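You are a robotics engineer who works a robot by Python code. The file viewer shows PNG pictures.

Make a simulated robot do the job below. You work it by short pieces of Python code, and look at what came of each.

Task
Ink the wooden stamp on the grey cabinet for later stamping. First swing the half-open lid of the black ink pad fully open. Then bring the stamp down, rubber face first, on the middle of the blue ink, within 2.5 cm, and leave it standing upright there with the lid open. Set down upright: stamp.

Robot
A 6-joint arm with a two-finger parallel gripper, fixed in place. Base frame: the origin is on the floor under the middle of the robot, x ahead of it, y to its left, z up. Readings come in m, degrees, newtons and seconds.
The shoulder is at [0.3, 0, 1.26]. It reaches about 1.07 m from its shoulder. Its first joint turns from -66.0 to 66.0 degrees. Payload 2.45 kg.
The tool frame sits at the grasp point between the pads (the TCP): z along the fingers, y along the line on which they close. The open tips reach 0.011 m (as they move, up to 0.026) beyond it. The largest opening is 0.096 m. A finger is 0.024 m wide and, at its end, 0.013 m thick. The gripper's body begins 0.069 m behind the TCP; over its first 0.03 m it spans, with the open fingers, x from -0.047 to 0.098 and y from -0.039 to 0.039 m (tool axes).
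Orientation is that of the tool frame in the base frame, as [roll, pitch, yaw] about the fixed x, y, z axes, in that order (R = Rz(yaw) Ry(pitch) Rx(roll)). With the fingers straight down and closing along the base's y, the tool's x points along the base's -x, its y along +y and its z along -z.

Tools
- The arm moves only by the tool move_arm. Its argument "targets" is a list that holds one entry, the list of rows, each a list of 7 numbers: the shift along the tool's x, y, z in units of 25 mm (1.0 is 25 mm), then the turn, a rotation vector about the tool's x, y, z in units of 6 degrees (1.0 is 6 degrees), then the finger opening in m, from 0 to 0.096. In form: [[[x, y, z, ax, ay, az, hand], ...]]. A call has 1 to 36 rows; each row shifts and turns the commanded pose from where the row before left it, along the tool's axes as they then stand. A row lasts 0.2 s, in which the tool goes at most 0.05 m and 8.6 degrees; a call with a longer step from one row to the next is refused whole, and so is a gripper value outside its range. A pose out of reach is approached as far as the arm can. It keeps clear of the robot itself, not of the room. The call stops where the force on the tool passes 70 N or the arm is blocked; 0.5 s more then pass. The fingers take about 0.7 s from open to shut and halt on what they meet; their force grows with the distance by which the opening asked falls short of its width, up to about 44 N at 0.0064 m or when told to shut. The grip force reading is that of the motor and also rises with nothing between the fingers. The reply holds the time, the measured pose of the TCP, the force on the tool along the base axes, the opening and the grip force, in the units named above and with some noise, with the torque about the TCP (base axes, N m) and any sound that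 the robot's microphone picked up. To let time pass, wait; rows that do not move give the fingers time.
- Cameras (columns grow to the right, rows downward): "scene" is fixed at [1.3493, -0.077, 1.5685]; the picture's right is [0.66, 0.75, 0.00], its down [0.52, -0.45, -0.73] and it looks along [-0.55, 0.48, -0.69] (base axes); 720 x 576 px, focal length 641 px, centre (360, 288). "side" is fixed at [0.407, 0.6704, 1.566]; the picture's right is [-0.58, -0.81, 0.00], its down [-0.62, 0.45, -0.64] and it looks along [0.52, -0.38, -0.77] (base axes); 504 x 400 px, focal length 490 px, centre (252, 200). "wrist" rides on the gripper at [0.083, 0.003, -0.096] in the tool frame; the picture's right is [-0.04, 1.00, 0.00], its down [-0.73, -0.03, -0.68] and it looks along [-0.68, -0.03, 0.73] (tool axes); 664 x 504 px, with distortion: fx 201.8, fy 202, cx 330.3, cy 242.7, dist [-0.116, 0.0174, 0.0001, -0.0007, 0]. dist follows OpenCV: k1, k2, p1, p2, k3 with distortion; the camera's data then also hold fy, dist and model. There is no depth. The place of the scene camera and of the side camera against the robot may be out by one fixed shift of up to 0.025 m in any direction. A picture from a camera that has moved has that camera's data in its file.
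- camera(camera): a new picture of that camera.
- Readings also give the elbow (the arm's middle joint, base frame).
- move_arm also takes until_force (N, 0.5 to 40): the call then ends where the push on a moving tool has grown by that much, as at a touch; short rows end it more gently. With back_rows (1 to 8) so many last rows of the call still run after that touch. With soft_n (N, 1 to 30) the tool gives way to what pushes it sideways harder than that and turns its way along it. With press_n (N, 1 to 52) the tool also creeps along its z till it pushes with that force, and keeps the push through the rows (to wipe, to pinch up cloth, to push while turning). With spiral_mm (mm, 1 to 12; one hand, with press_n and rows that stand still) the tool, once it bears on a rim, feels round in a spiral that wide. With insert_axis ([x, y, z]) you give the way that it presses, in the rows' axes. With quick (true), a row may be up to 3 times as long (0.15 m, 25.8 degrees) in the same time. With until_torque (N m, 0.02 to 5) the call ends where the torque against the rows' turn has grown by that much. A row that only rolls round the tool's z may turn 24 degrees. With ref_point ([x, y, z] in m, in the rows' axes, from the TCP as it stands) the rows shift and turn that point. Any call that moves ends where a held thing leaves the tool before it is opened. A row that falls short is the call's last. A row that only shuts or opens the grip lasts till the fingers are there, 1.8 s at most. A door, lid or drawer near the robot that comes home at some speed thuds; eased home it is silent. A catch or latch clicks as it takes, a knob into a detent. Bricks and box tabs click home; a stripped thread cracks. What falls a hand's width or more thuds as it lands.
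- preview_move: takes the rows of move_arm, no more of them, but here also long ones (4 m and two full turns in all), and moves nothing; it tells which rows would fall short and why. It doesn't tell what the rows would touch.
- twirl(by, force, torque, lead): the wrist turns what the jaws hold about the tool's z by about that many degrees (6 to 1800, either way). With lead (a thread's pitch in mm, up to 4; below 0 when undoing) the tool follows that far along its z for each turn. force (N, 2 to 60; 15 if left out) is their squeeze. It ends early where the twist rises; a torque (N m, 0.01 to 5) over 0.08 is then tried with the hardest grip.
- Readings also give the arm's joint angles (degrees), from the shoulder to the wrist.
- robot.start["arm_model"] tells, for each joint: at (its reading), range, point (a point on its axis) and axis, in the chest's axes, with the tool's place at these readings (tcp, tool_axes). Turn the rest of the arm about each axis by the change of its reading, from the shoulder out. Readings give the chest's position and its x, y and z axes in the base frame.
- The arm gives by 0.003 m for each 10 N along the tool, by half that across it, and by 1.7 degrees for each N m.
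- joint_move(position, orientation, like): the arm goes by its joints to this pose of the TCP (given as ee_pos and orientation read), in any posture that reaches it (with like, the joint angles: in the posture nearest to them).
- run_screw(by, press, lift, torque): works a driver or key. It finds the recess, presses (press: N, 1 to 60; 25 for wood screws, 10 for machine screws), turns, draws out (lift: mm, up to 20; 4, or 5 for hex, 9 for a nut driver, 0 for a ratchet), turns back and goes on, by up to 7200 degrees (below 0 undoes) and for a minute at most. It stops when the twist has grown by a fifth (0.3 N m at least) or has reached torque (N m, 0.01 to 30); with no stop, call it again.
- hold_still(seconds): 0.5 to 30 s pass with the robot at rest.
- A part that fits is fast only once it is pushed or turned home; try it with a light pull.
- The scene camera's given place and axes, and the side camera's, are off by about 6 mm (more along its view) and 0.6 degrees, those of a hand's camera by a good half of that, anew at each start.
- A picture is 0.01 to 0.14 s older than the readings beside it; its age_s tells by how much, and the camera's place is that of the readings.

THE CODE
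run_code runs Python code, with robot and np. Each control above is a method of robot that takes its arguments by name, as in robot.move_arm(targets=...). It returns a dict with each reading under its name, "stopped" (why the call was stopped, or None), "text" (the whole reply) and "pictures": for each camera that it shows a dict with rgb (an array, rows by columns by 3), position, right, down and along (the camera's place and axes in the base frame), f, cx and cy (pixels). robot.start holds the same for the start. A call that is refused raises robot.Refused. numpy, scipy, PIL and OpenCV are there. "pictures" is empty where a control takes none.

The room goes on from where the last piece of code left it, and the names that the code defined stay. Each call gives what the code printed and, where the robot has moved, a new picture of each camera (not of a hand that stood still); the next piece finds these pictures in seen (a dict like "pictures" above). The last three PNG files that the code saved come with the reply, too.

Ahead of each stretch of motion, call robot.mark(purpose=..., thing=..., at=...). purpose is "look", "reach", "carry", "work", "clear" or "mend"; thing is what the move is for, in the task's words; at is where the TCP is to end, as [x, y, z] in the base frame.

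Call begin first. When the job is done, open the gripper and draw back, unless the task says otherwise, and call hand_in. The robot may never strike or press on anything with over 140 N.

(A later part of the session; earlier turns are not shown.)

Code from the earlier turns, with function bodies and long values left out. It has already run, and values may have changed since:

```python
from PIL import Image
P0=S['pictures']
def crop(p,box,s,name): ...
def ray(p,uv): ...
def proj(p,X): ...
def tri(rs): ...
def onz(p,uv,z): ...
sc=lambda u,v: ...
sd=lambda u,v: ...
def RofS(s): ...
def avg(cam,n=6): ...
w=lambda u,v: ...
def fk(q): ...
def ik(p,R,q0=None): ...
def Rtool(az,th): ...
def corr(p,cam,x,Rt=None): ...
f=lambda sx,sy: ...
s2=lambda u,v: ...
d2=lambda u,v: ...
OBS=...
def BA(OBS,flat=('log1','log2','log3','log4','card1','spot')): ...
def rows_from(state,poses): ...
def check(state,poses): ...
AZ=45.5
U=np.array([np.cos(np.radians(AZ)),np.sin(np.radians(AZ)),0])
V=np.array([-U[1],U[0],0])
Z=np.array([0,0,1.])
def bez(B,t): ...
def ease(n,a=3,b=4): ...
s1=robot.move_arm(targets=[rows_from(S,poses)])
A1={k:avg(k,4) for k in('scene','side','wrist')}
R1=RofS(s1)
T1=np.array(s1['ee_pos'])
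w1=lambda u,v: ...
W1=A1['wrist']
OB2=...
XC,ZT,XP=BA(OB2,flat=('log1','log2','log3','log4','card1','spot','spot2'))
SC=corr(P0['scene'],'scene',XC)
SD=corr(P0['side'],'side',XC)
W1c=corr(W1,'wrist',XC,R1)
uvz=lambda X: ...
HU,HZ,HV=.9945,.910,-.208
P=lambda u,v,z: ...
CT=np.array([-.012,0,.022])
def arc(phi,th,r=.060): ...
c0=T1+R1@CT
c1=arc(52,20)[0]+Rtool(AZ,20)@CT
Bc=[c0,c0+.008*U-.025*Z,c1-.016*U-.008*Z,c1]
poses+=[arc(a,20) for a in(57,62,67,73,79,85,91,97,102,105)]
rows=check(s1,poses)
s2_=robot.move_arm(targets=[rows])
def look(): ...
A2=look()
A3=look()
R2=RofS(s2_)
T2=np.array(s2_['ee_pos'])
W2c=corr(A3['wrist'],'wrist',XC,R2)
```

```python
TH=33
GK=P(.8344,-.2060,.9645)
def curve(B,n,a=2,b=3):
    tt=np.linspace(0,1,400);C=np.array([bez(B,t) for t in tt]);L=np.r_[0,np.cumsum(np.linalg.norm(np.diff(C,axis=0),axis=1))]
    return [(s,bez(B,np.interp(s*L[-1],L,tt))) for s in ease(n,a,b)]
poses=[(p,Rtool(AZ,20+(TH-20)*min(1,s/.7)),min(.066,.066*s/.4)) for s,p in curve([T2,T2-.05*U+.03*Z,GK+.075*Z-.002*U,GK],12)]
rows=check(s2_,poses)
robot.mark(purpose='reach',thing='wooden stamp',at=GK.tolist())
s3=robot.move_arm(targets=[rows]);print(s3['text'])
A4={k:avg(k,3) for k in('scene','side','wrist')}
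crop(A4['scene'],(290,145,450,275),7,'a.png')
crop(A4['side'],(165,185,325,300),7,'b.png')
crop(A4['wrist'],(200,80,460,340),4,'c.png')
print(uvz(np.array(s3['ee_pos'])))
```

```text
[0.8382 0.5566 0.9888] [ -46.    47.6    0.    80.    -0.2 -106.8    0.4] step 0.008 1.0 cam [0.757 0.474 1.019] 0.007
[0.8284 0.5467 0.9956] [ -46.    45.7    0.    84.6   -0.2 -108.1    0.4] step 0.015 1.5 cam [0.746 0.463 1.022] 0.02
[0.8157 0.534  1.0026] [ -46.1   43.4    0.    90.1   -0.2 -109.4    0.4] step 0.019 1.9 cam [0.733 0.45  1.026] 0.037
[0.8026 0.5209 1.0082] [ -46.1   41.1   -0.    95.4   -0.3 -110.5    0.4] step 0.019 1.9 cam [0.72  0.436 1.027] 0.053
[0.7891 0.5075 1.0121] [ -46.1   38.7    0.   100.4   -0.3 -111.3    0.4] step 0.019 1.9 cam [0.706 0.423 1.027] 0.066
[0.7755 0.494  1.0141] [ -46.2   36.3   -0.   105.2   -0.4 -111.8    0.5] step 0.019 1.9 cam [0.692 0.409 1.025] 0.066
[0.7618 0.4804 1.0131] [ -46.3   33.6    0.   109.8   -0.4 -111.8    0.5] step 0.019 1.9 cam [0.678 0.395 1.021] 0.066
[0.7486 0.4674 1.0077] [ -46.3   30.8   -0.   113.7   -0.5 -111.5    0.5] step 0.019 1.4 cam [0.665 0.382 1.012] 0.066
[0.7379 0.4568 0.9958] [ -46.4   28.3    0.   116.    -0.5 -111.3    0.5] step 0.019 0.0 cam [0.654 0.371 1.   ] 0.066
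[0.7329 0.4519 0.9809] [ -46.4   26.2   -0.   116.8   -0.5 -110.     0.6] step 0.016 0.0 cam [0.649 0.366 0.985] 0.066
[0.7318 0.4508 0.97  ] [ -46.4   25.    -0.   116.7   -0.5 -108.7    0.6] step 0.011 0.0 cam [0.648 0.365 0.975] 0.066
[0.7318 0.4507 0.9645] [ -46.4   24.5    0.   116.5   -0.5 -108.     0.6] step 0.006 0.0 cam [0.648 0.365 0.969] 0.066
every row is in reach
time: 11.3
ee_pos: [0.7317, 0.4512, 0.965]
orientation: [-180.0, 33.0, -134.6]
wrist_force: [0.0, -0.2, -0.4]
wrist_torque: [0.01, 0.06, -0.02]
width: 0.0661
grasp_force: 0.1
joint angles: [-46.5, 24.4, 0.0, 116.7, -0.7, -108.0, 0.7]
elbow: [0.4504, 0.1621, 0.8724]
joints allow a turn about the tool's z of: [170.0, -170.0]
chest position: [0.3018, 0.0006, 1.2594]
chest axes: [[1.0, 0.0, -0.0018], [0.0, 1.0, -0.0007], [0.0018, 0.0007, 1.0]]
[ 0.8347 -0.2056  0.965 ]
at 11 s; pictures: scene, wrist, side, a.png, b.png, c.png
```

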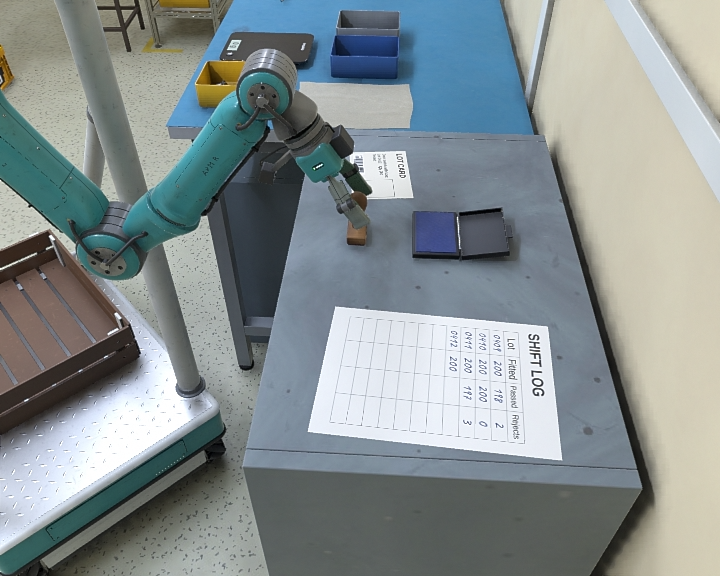

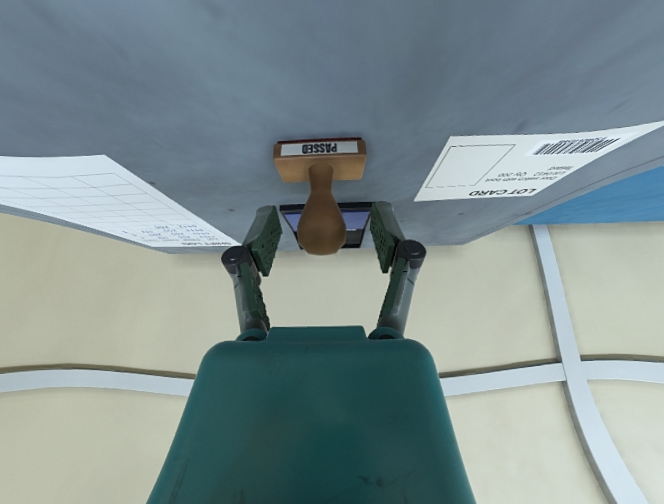

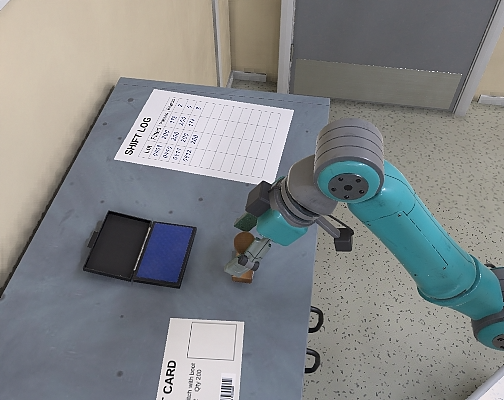

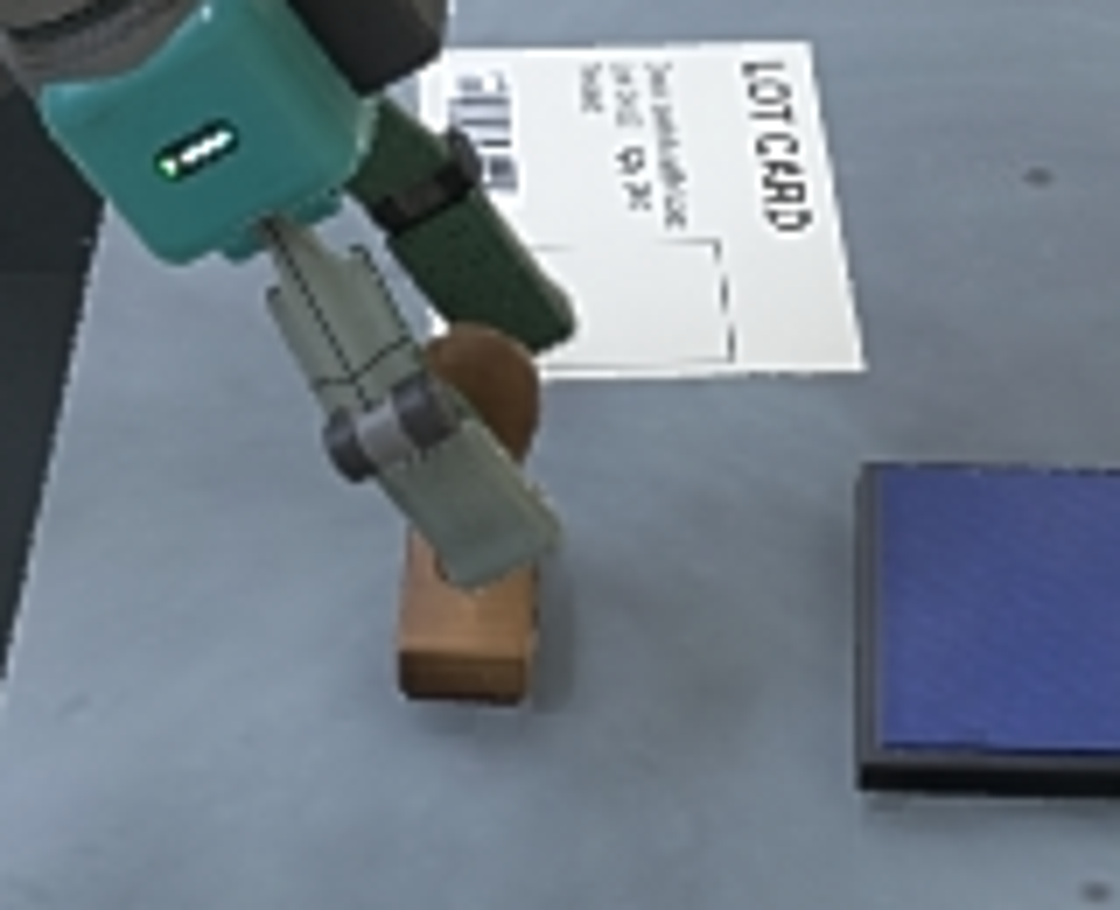

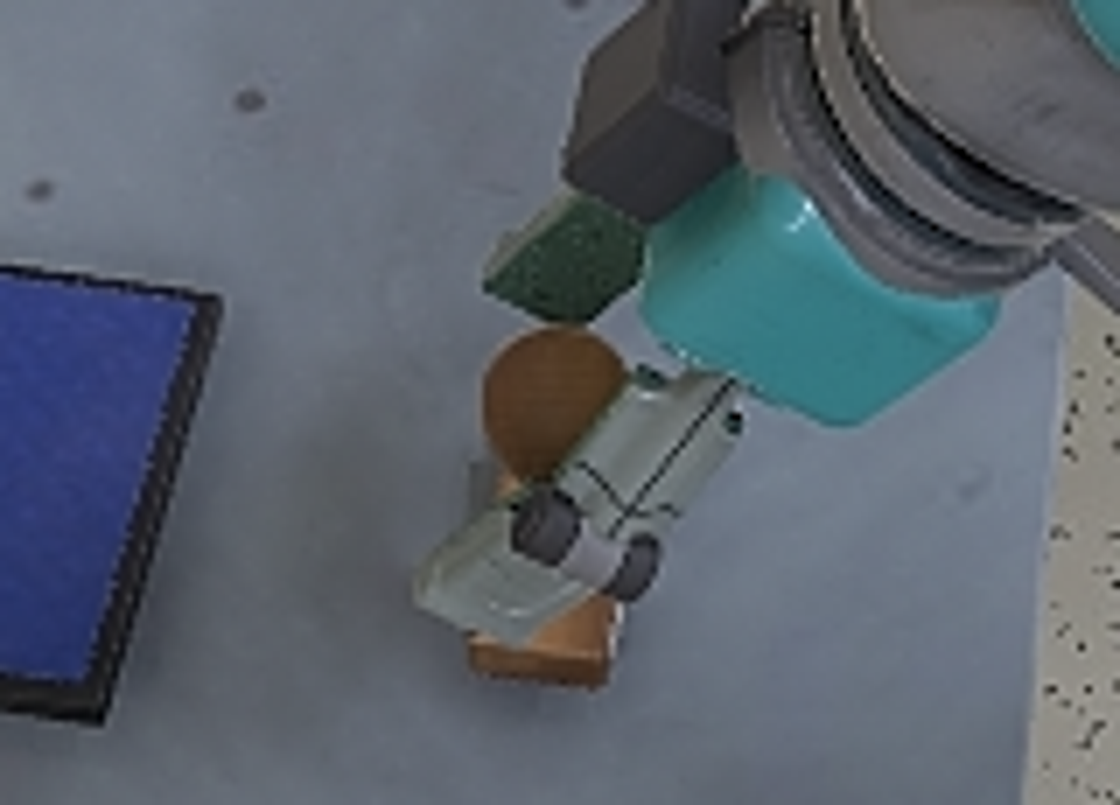

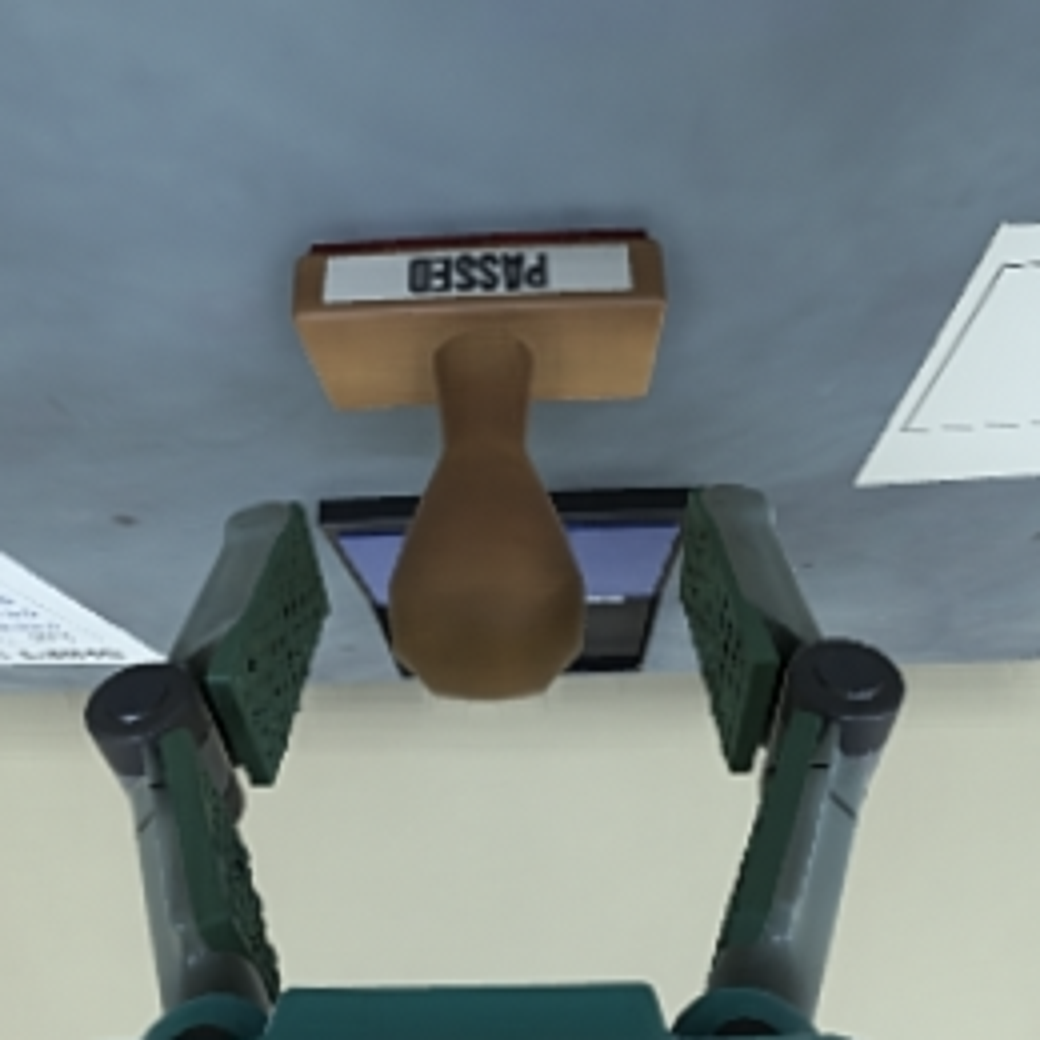

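```python
s4=robot.move_arm(targets=[[[0,-.04,0,0,0,0,.048],[0,0,0,0,0,0,.036],[0,0,0,0,0,0,.024]]]);print(s4['text'])
A5={k:avg(k,2) for k in('wrist',)}
crop(A5['wrist'],(200,80,460,340),4,'c.png')
print(uvz(np.array(s4['ee_pos'])))
```

```text
time: 13.4
ee_pos: [0.7321, 0.4507, 0.9652]
orientation: [179.9, 33.0, -134.8]
wrist_force: [0.2, 0.2, 3.3]
mean force: [-0.02, 0.08, 0.64]
wrist_torque: [0.11, -0.01, -0.03]
width: 0.0309
grasp_force: 33.2
joint angles: [-46.5, 24.4, 0.0, 116.7, -0.6, -108.1, 0.8]
elbow: [0.4531, 0.1621, 0.8735]
joints allow a turn about the tool's z of: [170.0, -170.0]
chest position: [0.3018, 0.0005, 1.2594]
chest axes: [[1.0, 0.0, -0.0017], [0.0, 1.0, -0.0006], [0.0017, 0.0006, 1.0]]
[ 0.8346 -0.2063  0.9652]
at 13 s; pictures: scene, wrist, side, c.png
```

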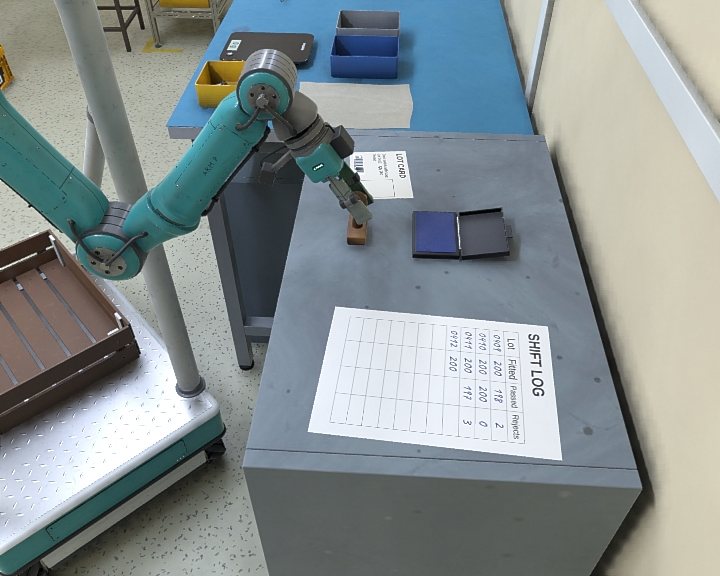

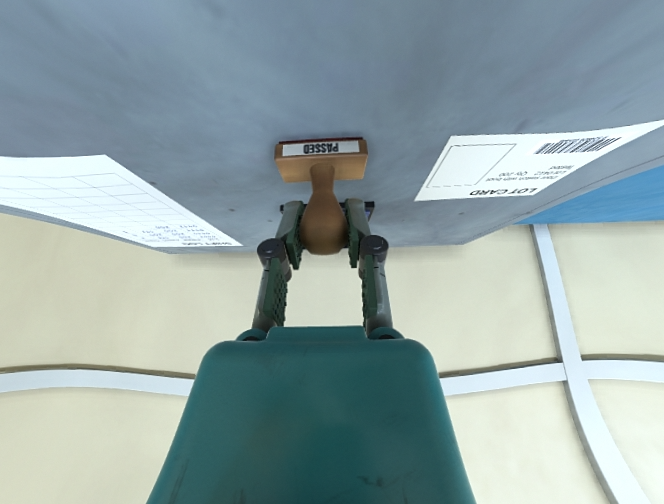

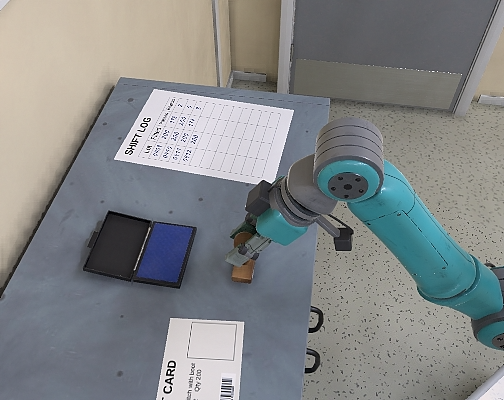

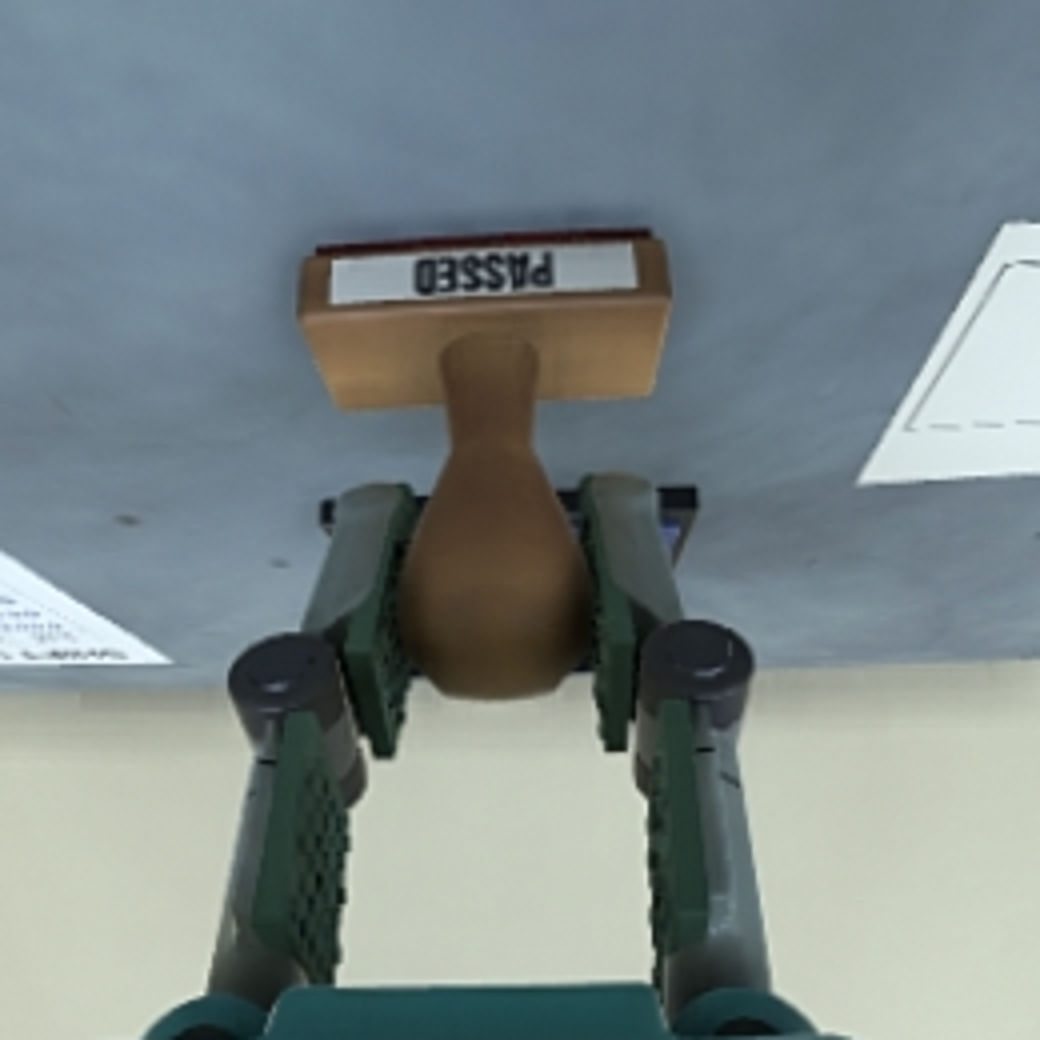

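```python
T4=np.array(s4['ee_pos']);RG=Rtool(AZ,TH)
GP=P(.958,-.2070,.976);GA=GP+.009*Z
poses=[(p,RG,.024) for s,p in curve([T4,T4+.058*Z+.004*U,GA+.036*Z-.006*U,GA],11)]
rows=check(s4,poses)
robot.mark(purpose='carry',thing='wooden stamp',at=GP.tolist())
s5=robot.move_arm(targets=[rows]);print(s5['text'])
A6={k:avg(k,3) for k in('scene','side','wrist')}
crop(A6['scene'],(370,155,530,275),7,'a.png')
crop(A6['side'],(70,175,230,300),7,'b.png')
crop(A6['wrist'],(200,80,460,340),4,'c.png')
print(uvz(np.array(s5['ee_pos'])))
```

```text
[0.7328 0.4514 0.9721] [ -46.4   25.3    0.   116.6   -0.5 -108.9    0.6] step 0.007 0.3 cam [0.649 0.366 0.977] 0.024
[0.7368 0.4554 0.9848] [ -46.4   27.     0.   116.    -0.5 -110.1    0.5] step 0.014 0.0 cam [0.653 0.37  0.989] 0.024
[0.7454 0.4641 0.997 ] [ -46.3   29.3    0.   114.3   -0.5 -110.6    0.5] step 0.017 0.0 cam [0.661 0.379 1.002] 0.024
[0.7564 0.4751 1.0049] [ -46.3   31.4   -0.   111.7   -0.5 -110.2    0.5] step 0.017 0.0 cam [0.672 0.39  1.009] 0.024
[0.7683 0.4871 1.0092] [ -46.3   33.3    0.   108.8   -0.4 -109.2    0.5] step 0.017 0.0 cam [0.684 0.402 1.014] 0.024
[0.7805 0.4994 1.0107] [ -46.2   35.     0.   105.7   -0.4 -107.7    0.5] step 0.017 0.0 cam [0.697 0.414 1.015] 0.024
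[0.7928 0.5117 1.0094] [ -46.2   36.5   -0.   102.4   -0.4 -106.     0.5] step 0.017 0.0 cam [0.709 0.426 1.014] 0.024
[0.8047 0.5237 1.005 ] [ -46.2   37.8    0.    99.1   -0.4 -103.8    0.5] step 0.017 0.0 cam [0.721 0.438 1.009] 0.024
[0.8138 0.5328 0.9975] [ -46.1   38.4    0.    96.3   -0.4 -101.8    0.5] step 0.015 0.0 cam [0.73  0.447 1.002] 0.024
[0.8181 0.5372 0.9897] [ -46.1   38.4    0.    94.9   -0.4 -100.4    0.5] step 0.010 0.0 cam [0.734 0.452 0.994] 0.024
[0.8191 0.5382 0.985 ] [-46.1  38.2   0.   94.5  -0.4 -99.7   0.5] step 0.005 0.0 cam [0.735 0.453 0.989] 0.024
every row is in reach
time: 16.1
ee_pos: [0.8193, 0.5384, 0.9832]
orientation: [179.8, 32.8, -134.6]
wrist_force: [0.4, 0.0, 0.0]
wrist_torque: [-0.01, -0.04, 0.02]
width: 0.0309
grasp_force: 33.0
joint angles: [-46.2, 38.1, 0.0, 94.5, -0.4, -99.7, 0.6]
elbow: [0.5127, 0.2231, 0.9362]
joints allow a turn about the tool's z of: [170.0, -170.0]
chest position: [0.3019, 0.0009, 1.2594]
chest axes: [[1.0, 0.0, -0.0018], [0.0, 1.0, -0.0009], [0.0018, 0.0009, 1.0]]
[ 0.9583 -0.207   0.9832]
at 16 s; pictures: scene, wrist, side, a.png, b.png, c.png
```

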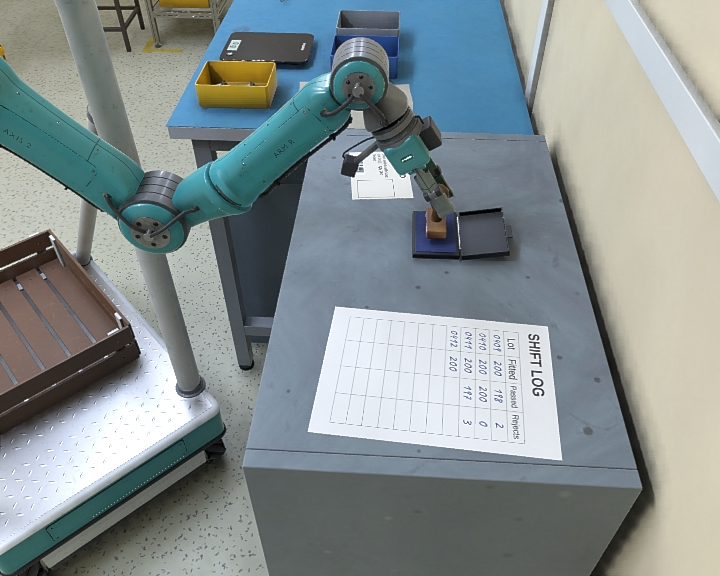

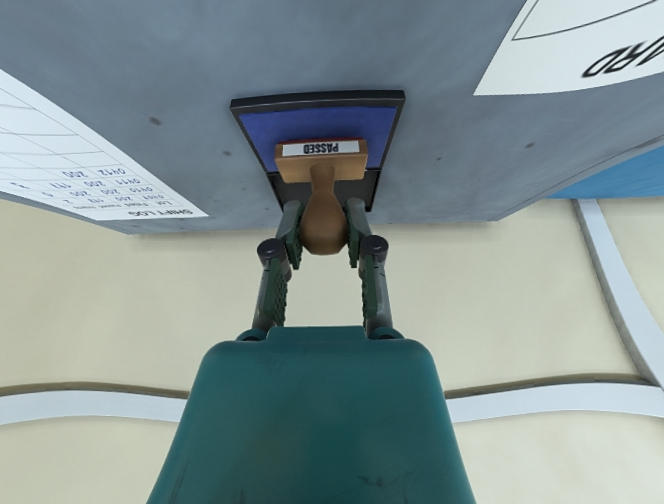

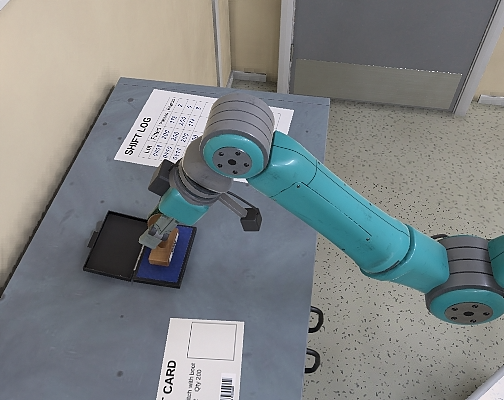

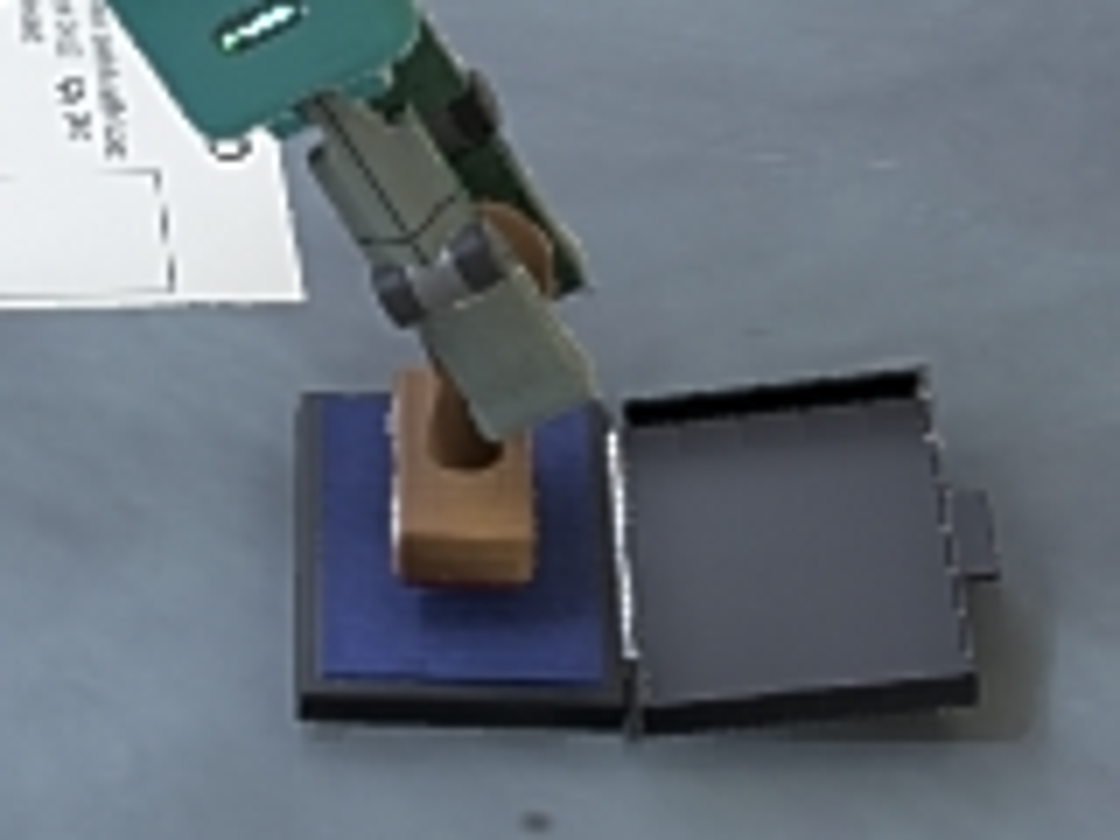

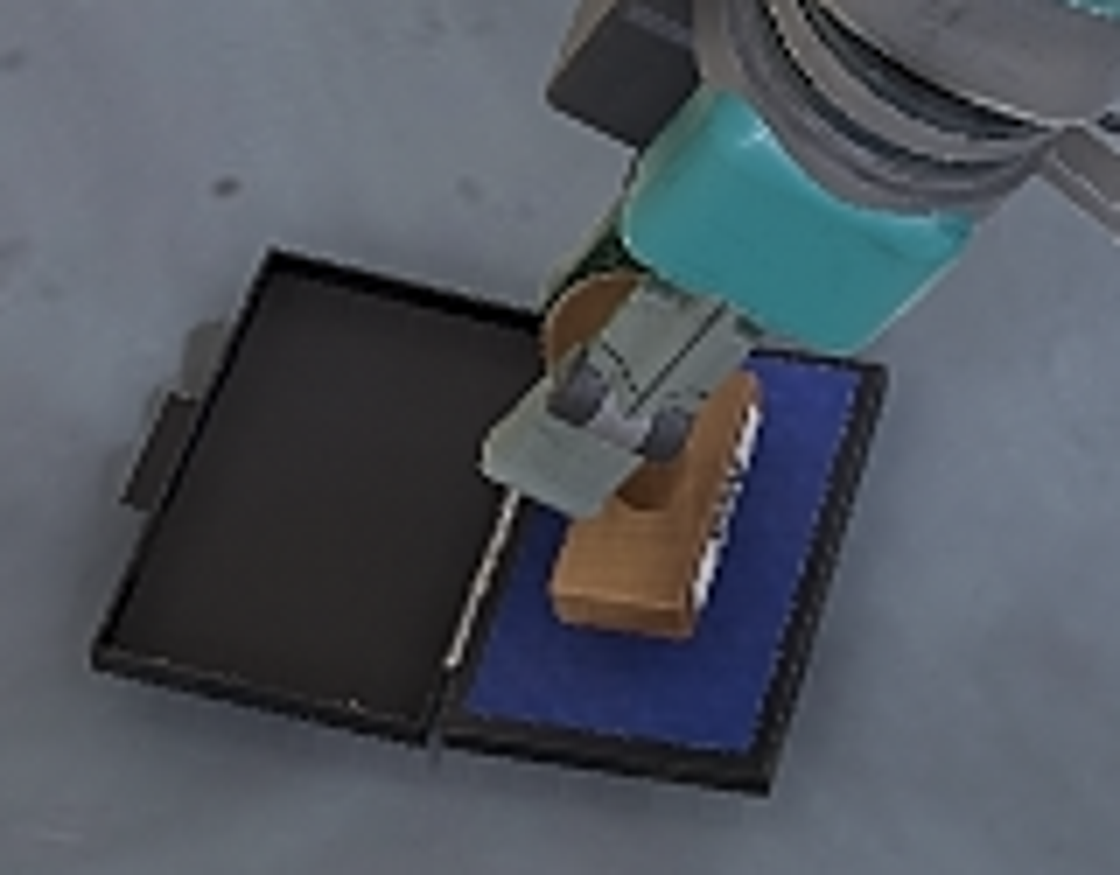

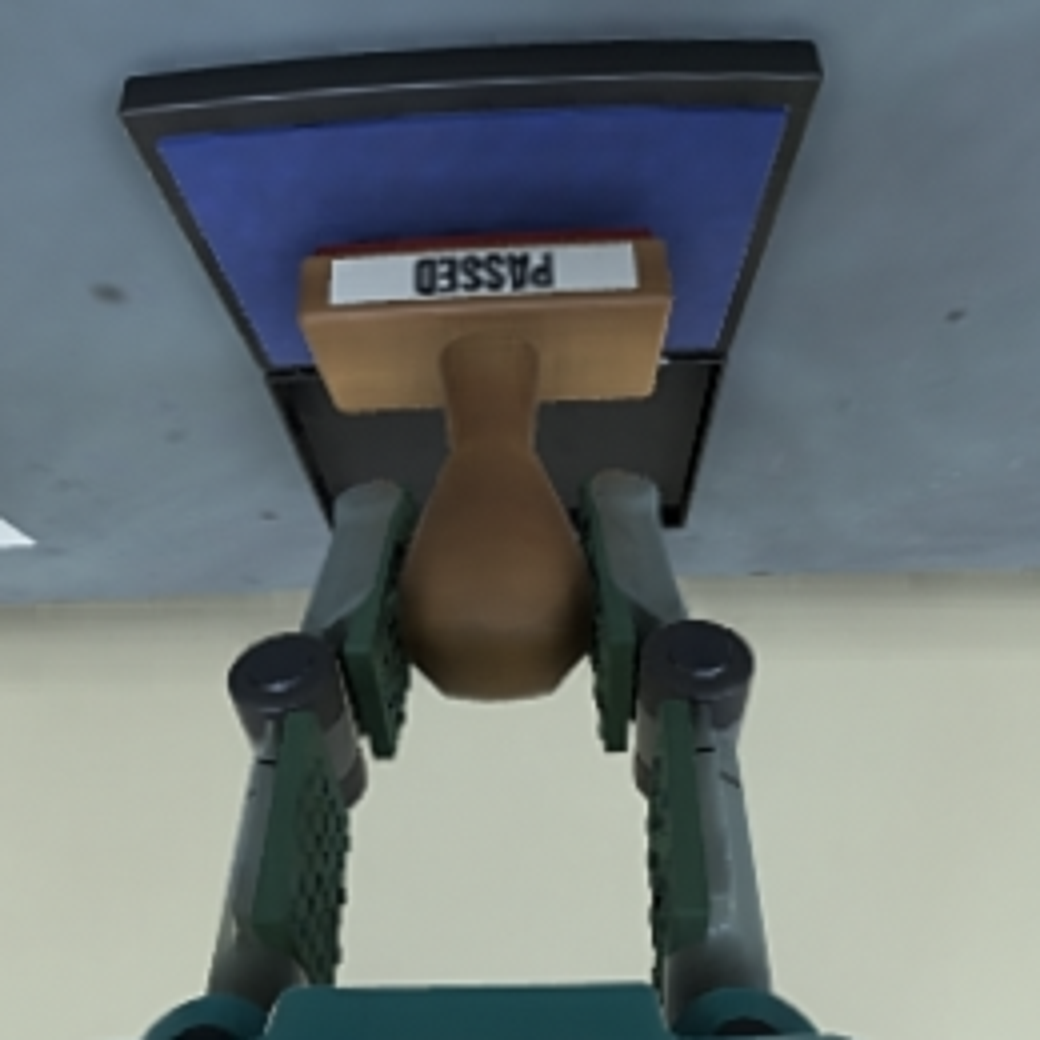

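```python
s5b=robot.hold_still(seconds=1.0);print(s5b['time'],s5b.get('mean force'))
A7={k:avg(k,4) for k in('scene','wrist')}
def strip(As,name):
    ims=[Image.fromarray(a['scene']['rgb']).crop((450,198,525,268)).resize((450,420),Image.BICUBIC) for a in As]
    o=Image.new('RGB',(450*len(ims),420));[o.paste(im,(450*i,0)) for i,im in enumerate(ims)];o.save(name)
strip([A3,A4,A6,A7],'a.png')
def rimrow(a):
    g=a['scene']['rgb'].astype(float).mean(2)[200:220,490:499];wt=np.clip(70-g,0,None);return (wt*np.arange(200,220)[:,None]).sum()/wt.sum()
print([round(rimrow(a),2) for a in(A3,A4,A6,A7)])
ims=[Image.fromarray(a['wrist']['rgb']).crop((355,190,390,225)).resize((490,490),Image.BICUBIC) for a in(A6,A7)]
o=Image.new('RGB',(980,490));[o.paste(im,(490*i,0)) for i,im in enumerate(ims)];o.save('b.png')
```

```text
17.1 [-0.43, -0.32, 0.03]
[np.float64(206.86), np.float64(210.73), np.float64(210.92), np.float64(210.92)]
at 17 s; pictures: scene, wrist, side, a.png, b.png
```

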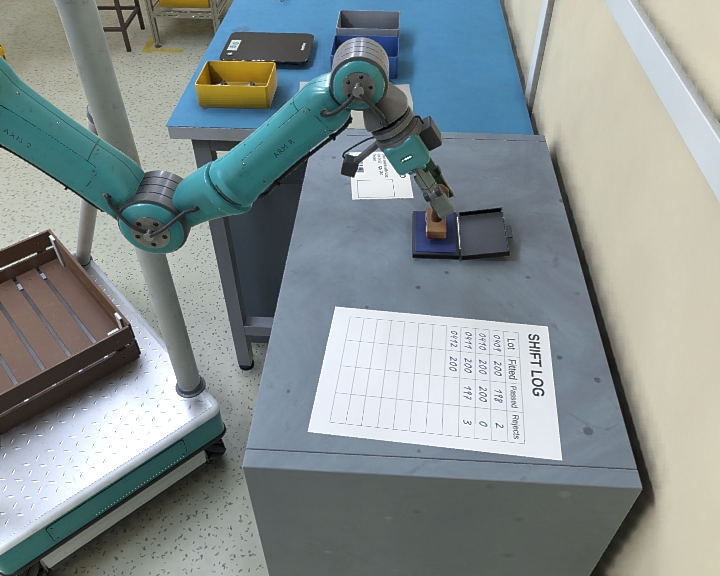

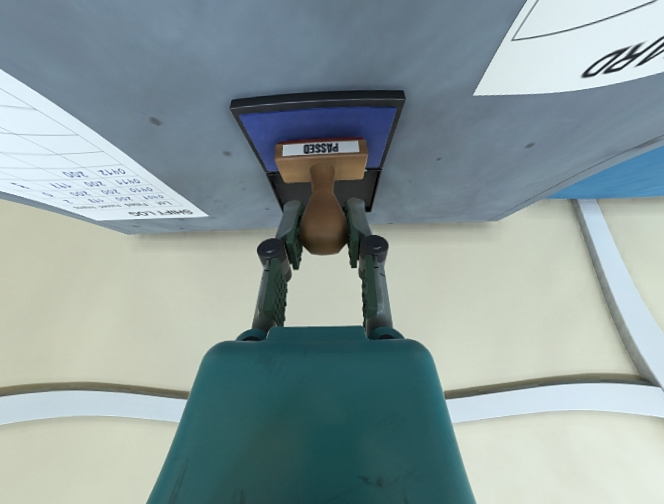

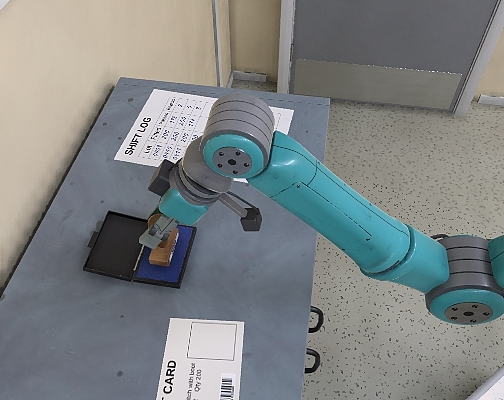

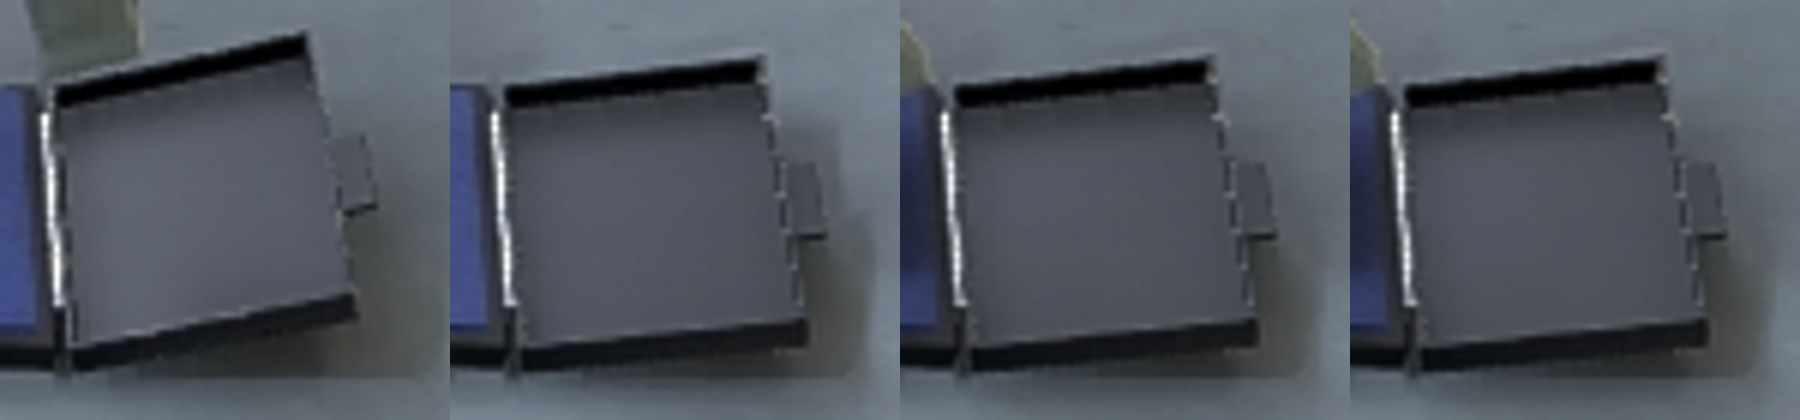

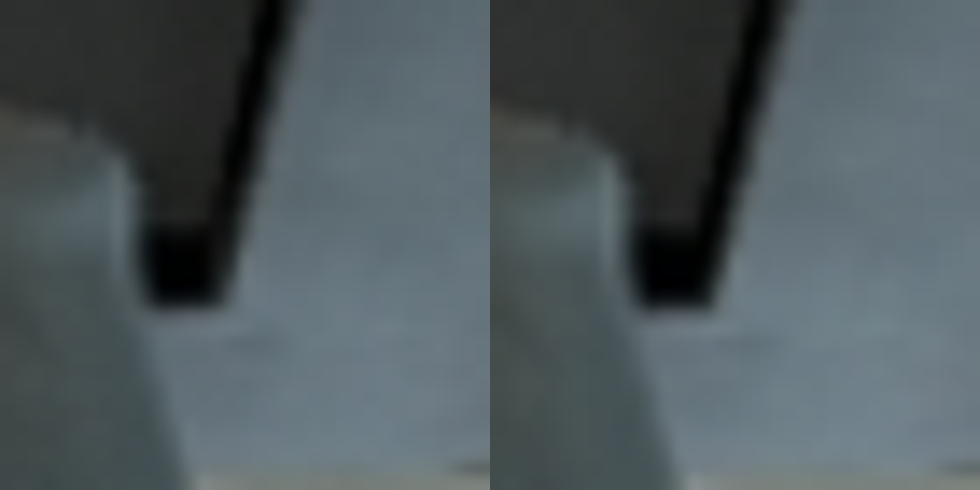

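```python
T5=np.array(s5b['ee_pos']);R5=RofS(s5b)
poses=[(T5-d*Z,R5,.024) for d in(.0025,.0048,.0066,.008,.0092,.0104,.0116,.0128,.014)]
robot.mark(purpose='carry',thing='wooden stamp',at=GP.tolist())
s6=robot.move_arm(targets=[rows_from(s5b,poses)],until_force=4);print(s6['text'])
A8={k:avg(k,2) for k in('scene','side','wrist')}
crop(A8['scene'],(370,155,530,275),7,'a.png')
crop(A8['wrist'],(200,80,460,340),4,'c.png')
print(uvz(np.array(s6['ee_pos'])))
```

```text
time: 18.8
ee_pos: [0.819, 0.5372, 0.977]
orientation: [179.8, 32.8, -134.6]
wrist_force: [-0.3, 0.4, 0.1]
wrist_torque: [0.02, -0.01, -0.01]
width: 0.0309
grasp_force: 33.4
joint angles: [-46.2, 37.6, 0.0, 94.3, -0.4, -99.1, 0.6]
elbow: [0.5111, 0.2183, 0.932]
joints allow a turn about the tool's z of: [170.0, -170.0]
chest position: [0.3019, 0.0008, 1.2594]
chest axes: [[1.0, 0.0, -0.0018], [0.0, 1.0, -0.0009], [0.0018, 0.0009, 1.0]]
stopped in row 6: the force on the tool changed by as much as was asked; the commanded pose now lies on the row's line, as far along as the tool got
[ 0.9572 -0.2076  0.977 ]
at 19 s; pictures: scene, wrist, side, a.png, c.png
```

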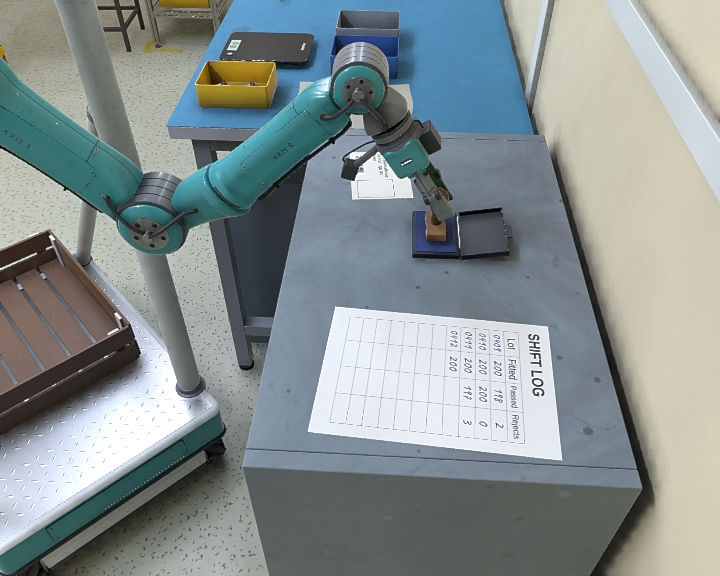

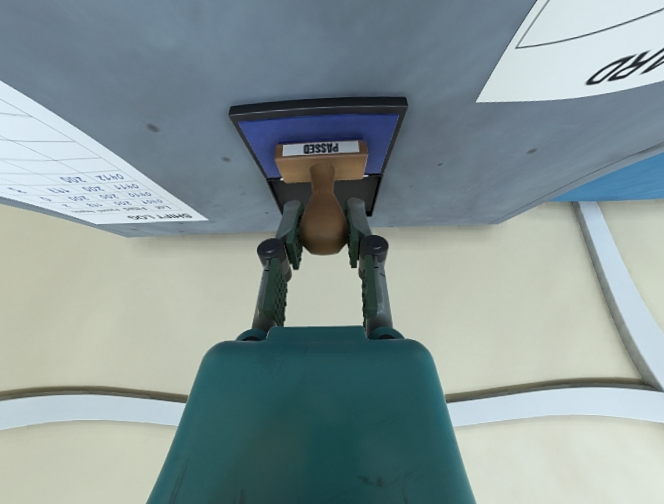

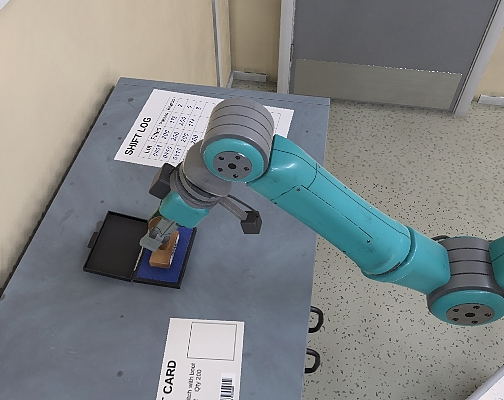

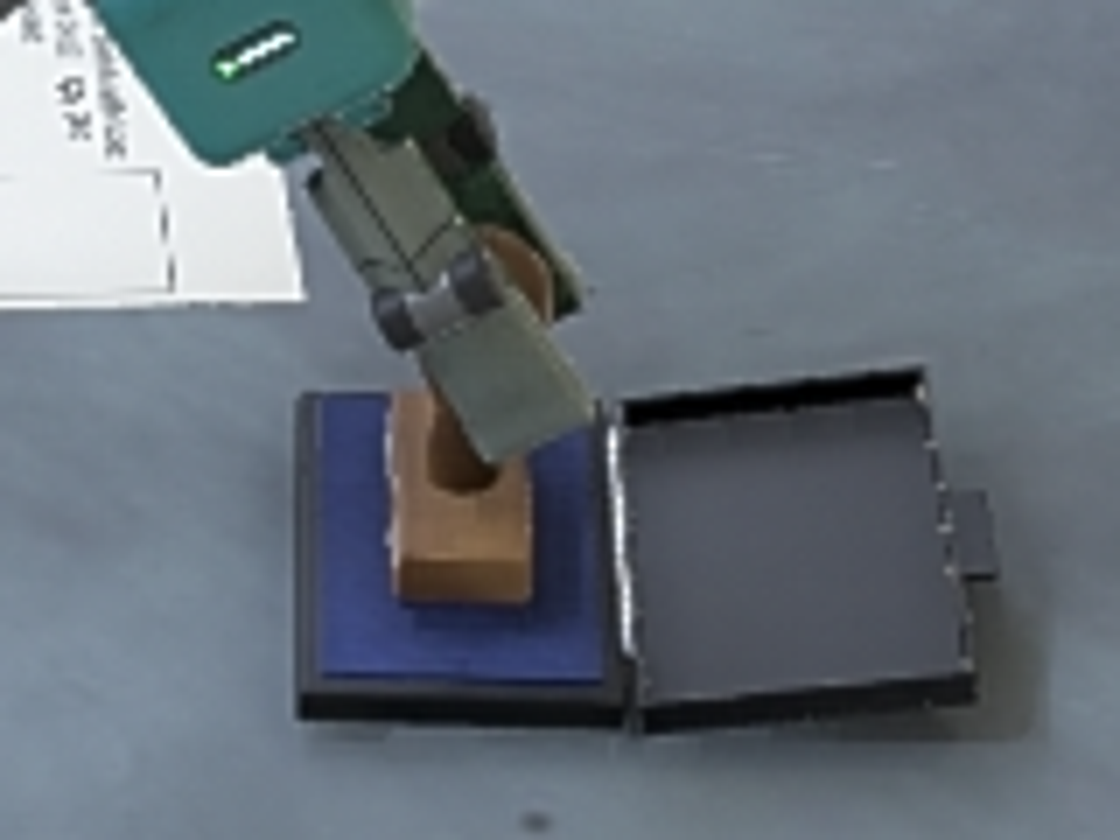

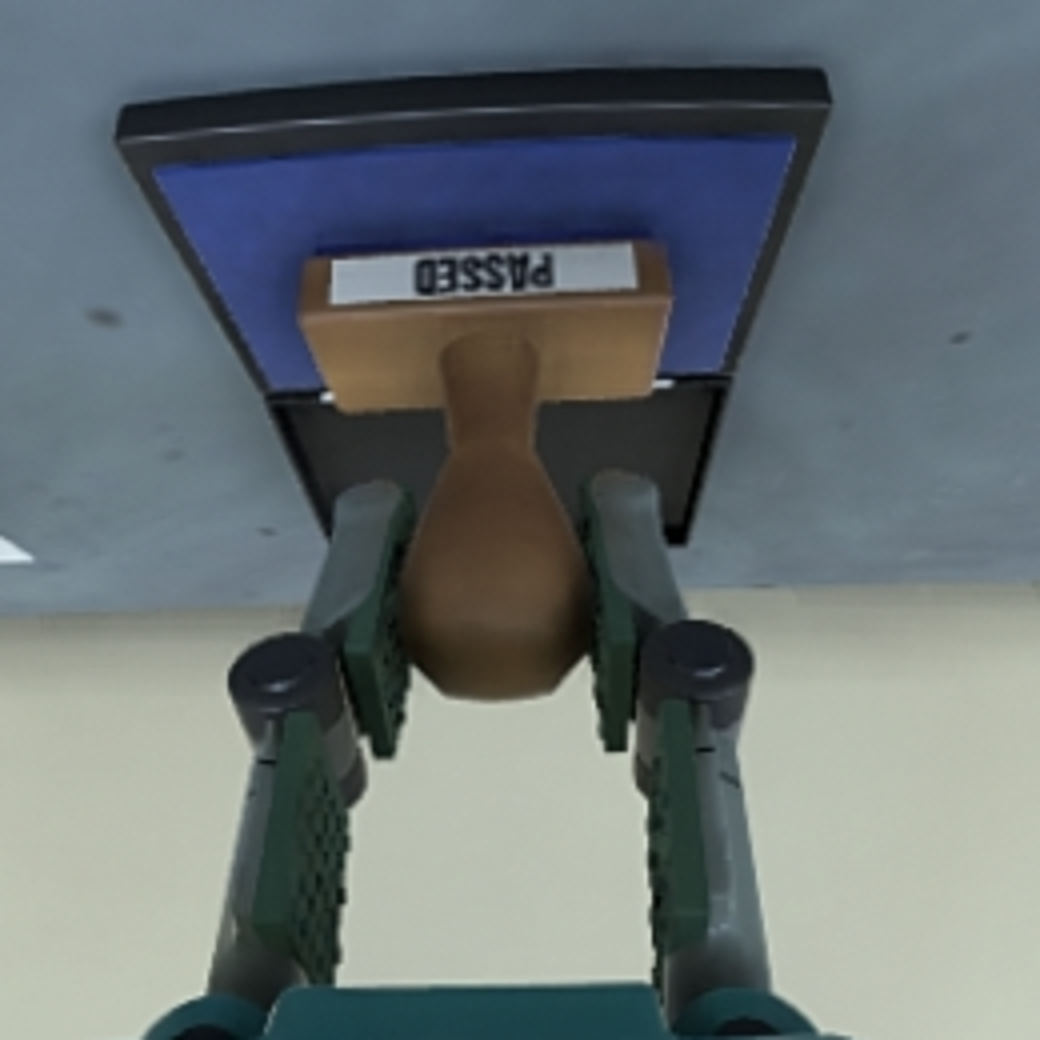

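```python
T6=np.array(s6['ee_pos']);R6=RofS(s6)
E=T6+.095*Z-.045*U
poses=[(T6,R6,.045),(T6+.001*Z,R6,.066)]+[(p,Rtool(AZ,TH+2*s),.066) for s,p in curve([T6+.001*Z,T6+.03*Z-.008*U,E-.03*Z+.018*U,E],6,2,2)]
print(ik(E,Rtool(AZ,35)).round(1))
robot.mark(purpose='clear',thing='wooden stamp',at=E.tolist())
s7=robot.move_arm(targets=[rows_from(s6,poses)]);print(s7['text'])
A9={k:avg(k,4) for k in('scene','side','wrist')}
crop(A9['scene'],(370,155,530,275),7,'a.png')
crop(A9['side'],(70,175,230,300),7,'b.png')
crop(A9['wrist'],(200,20,460,280),4,'c.png')
```

```text
[ -46.2   40.5    0.   105.4   -0.4 -110.9    0.4]
time: 21.5
ee_pos: [0.7869, 0.5054, 1.0734]
orientation: [-179.8, 35.1, -133.9]
wrist_force: [-0.8, -0.5, 0.3]
wrist_torque: [0.0, -0.03, -0.01]
width: 0.0662
grasp_force: 0.1
joint angles: [-46.3, 40.6, 0.0, 106.1, -0.4, -111.4, 0.0]
elbow: [0.5203, 0.2333, 0.9484]
joints allow a turn about the tool's z of: [170.0, -170.0]
chest position: [0.3019, 0.0008, 1.2594]
chest axes: [[1.0, 0.0, -0.0018], [0.0, 1.0, -0.0009], [0.0018, 0.0009, 1.0]]
at 22 s; pictures: scene, wrist, side, a.png, b.png, c.png
```

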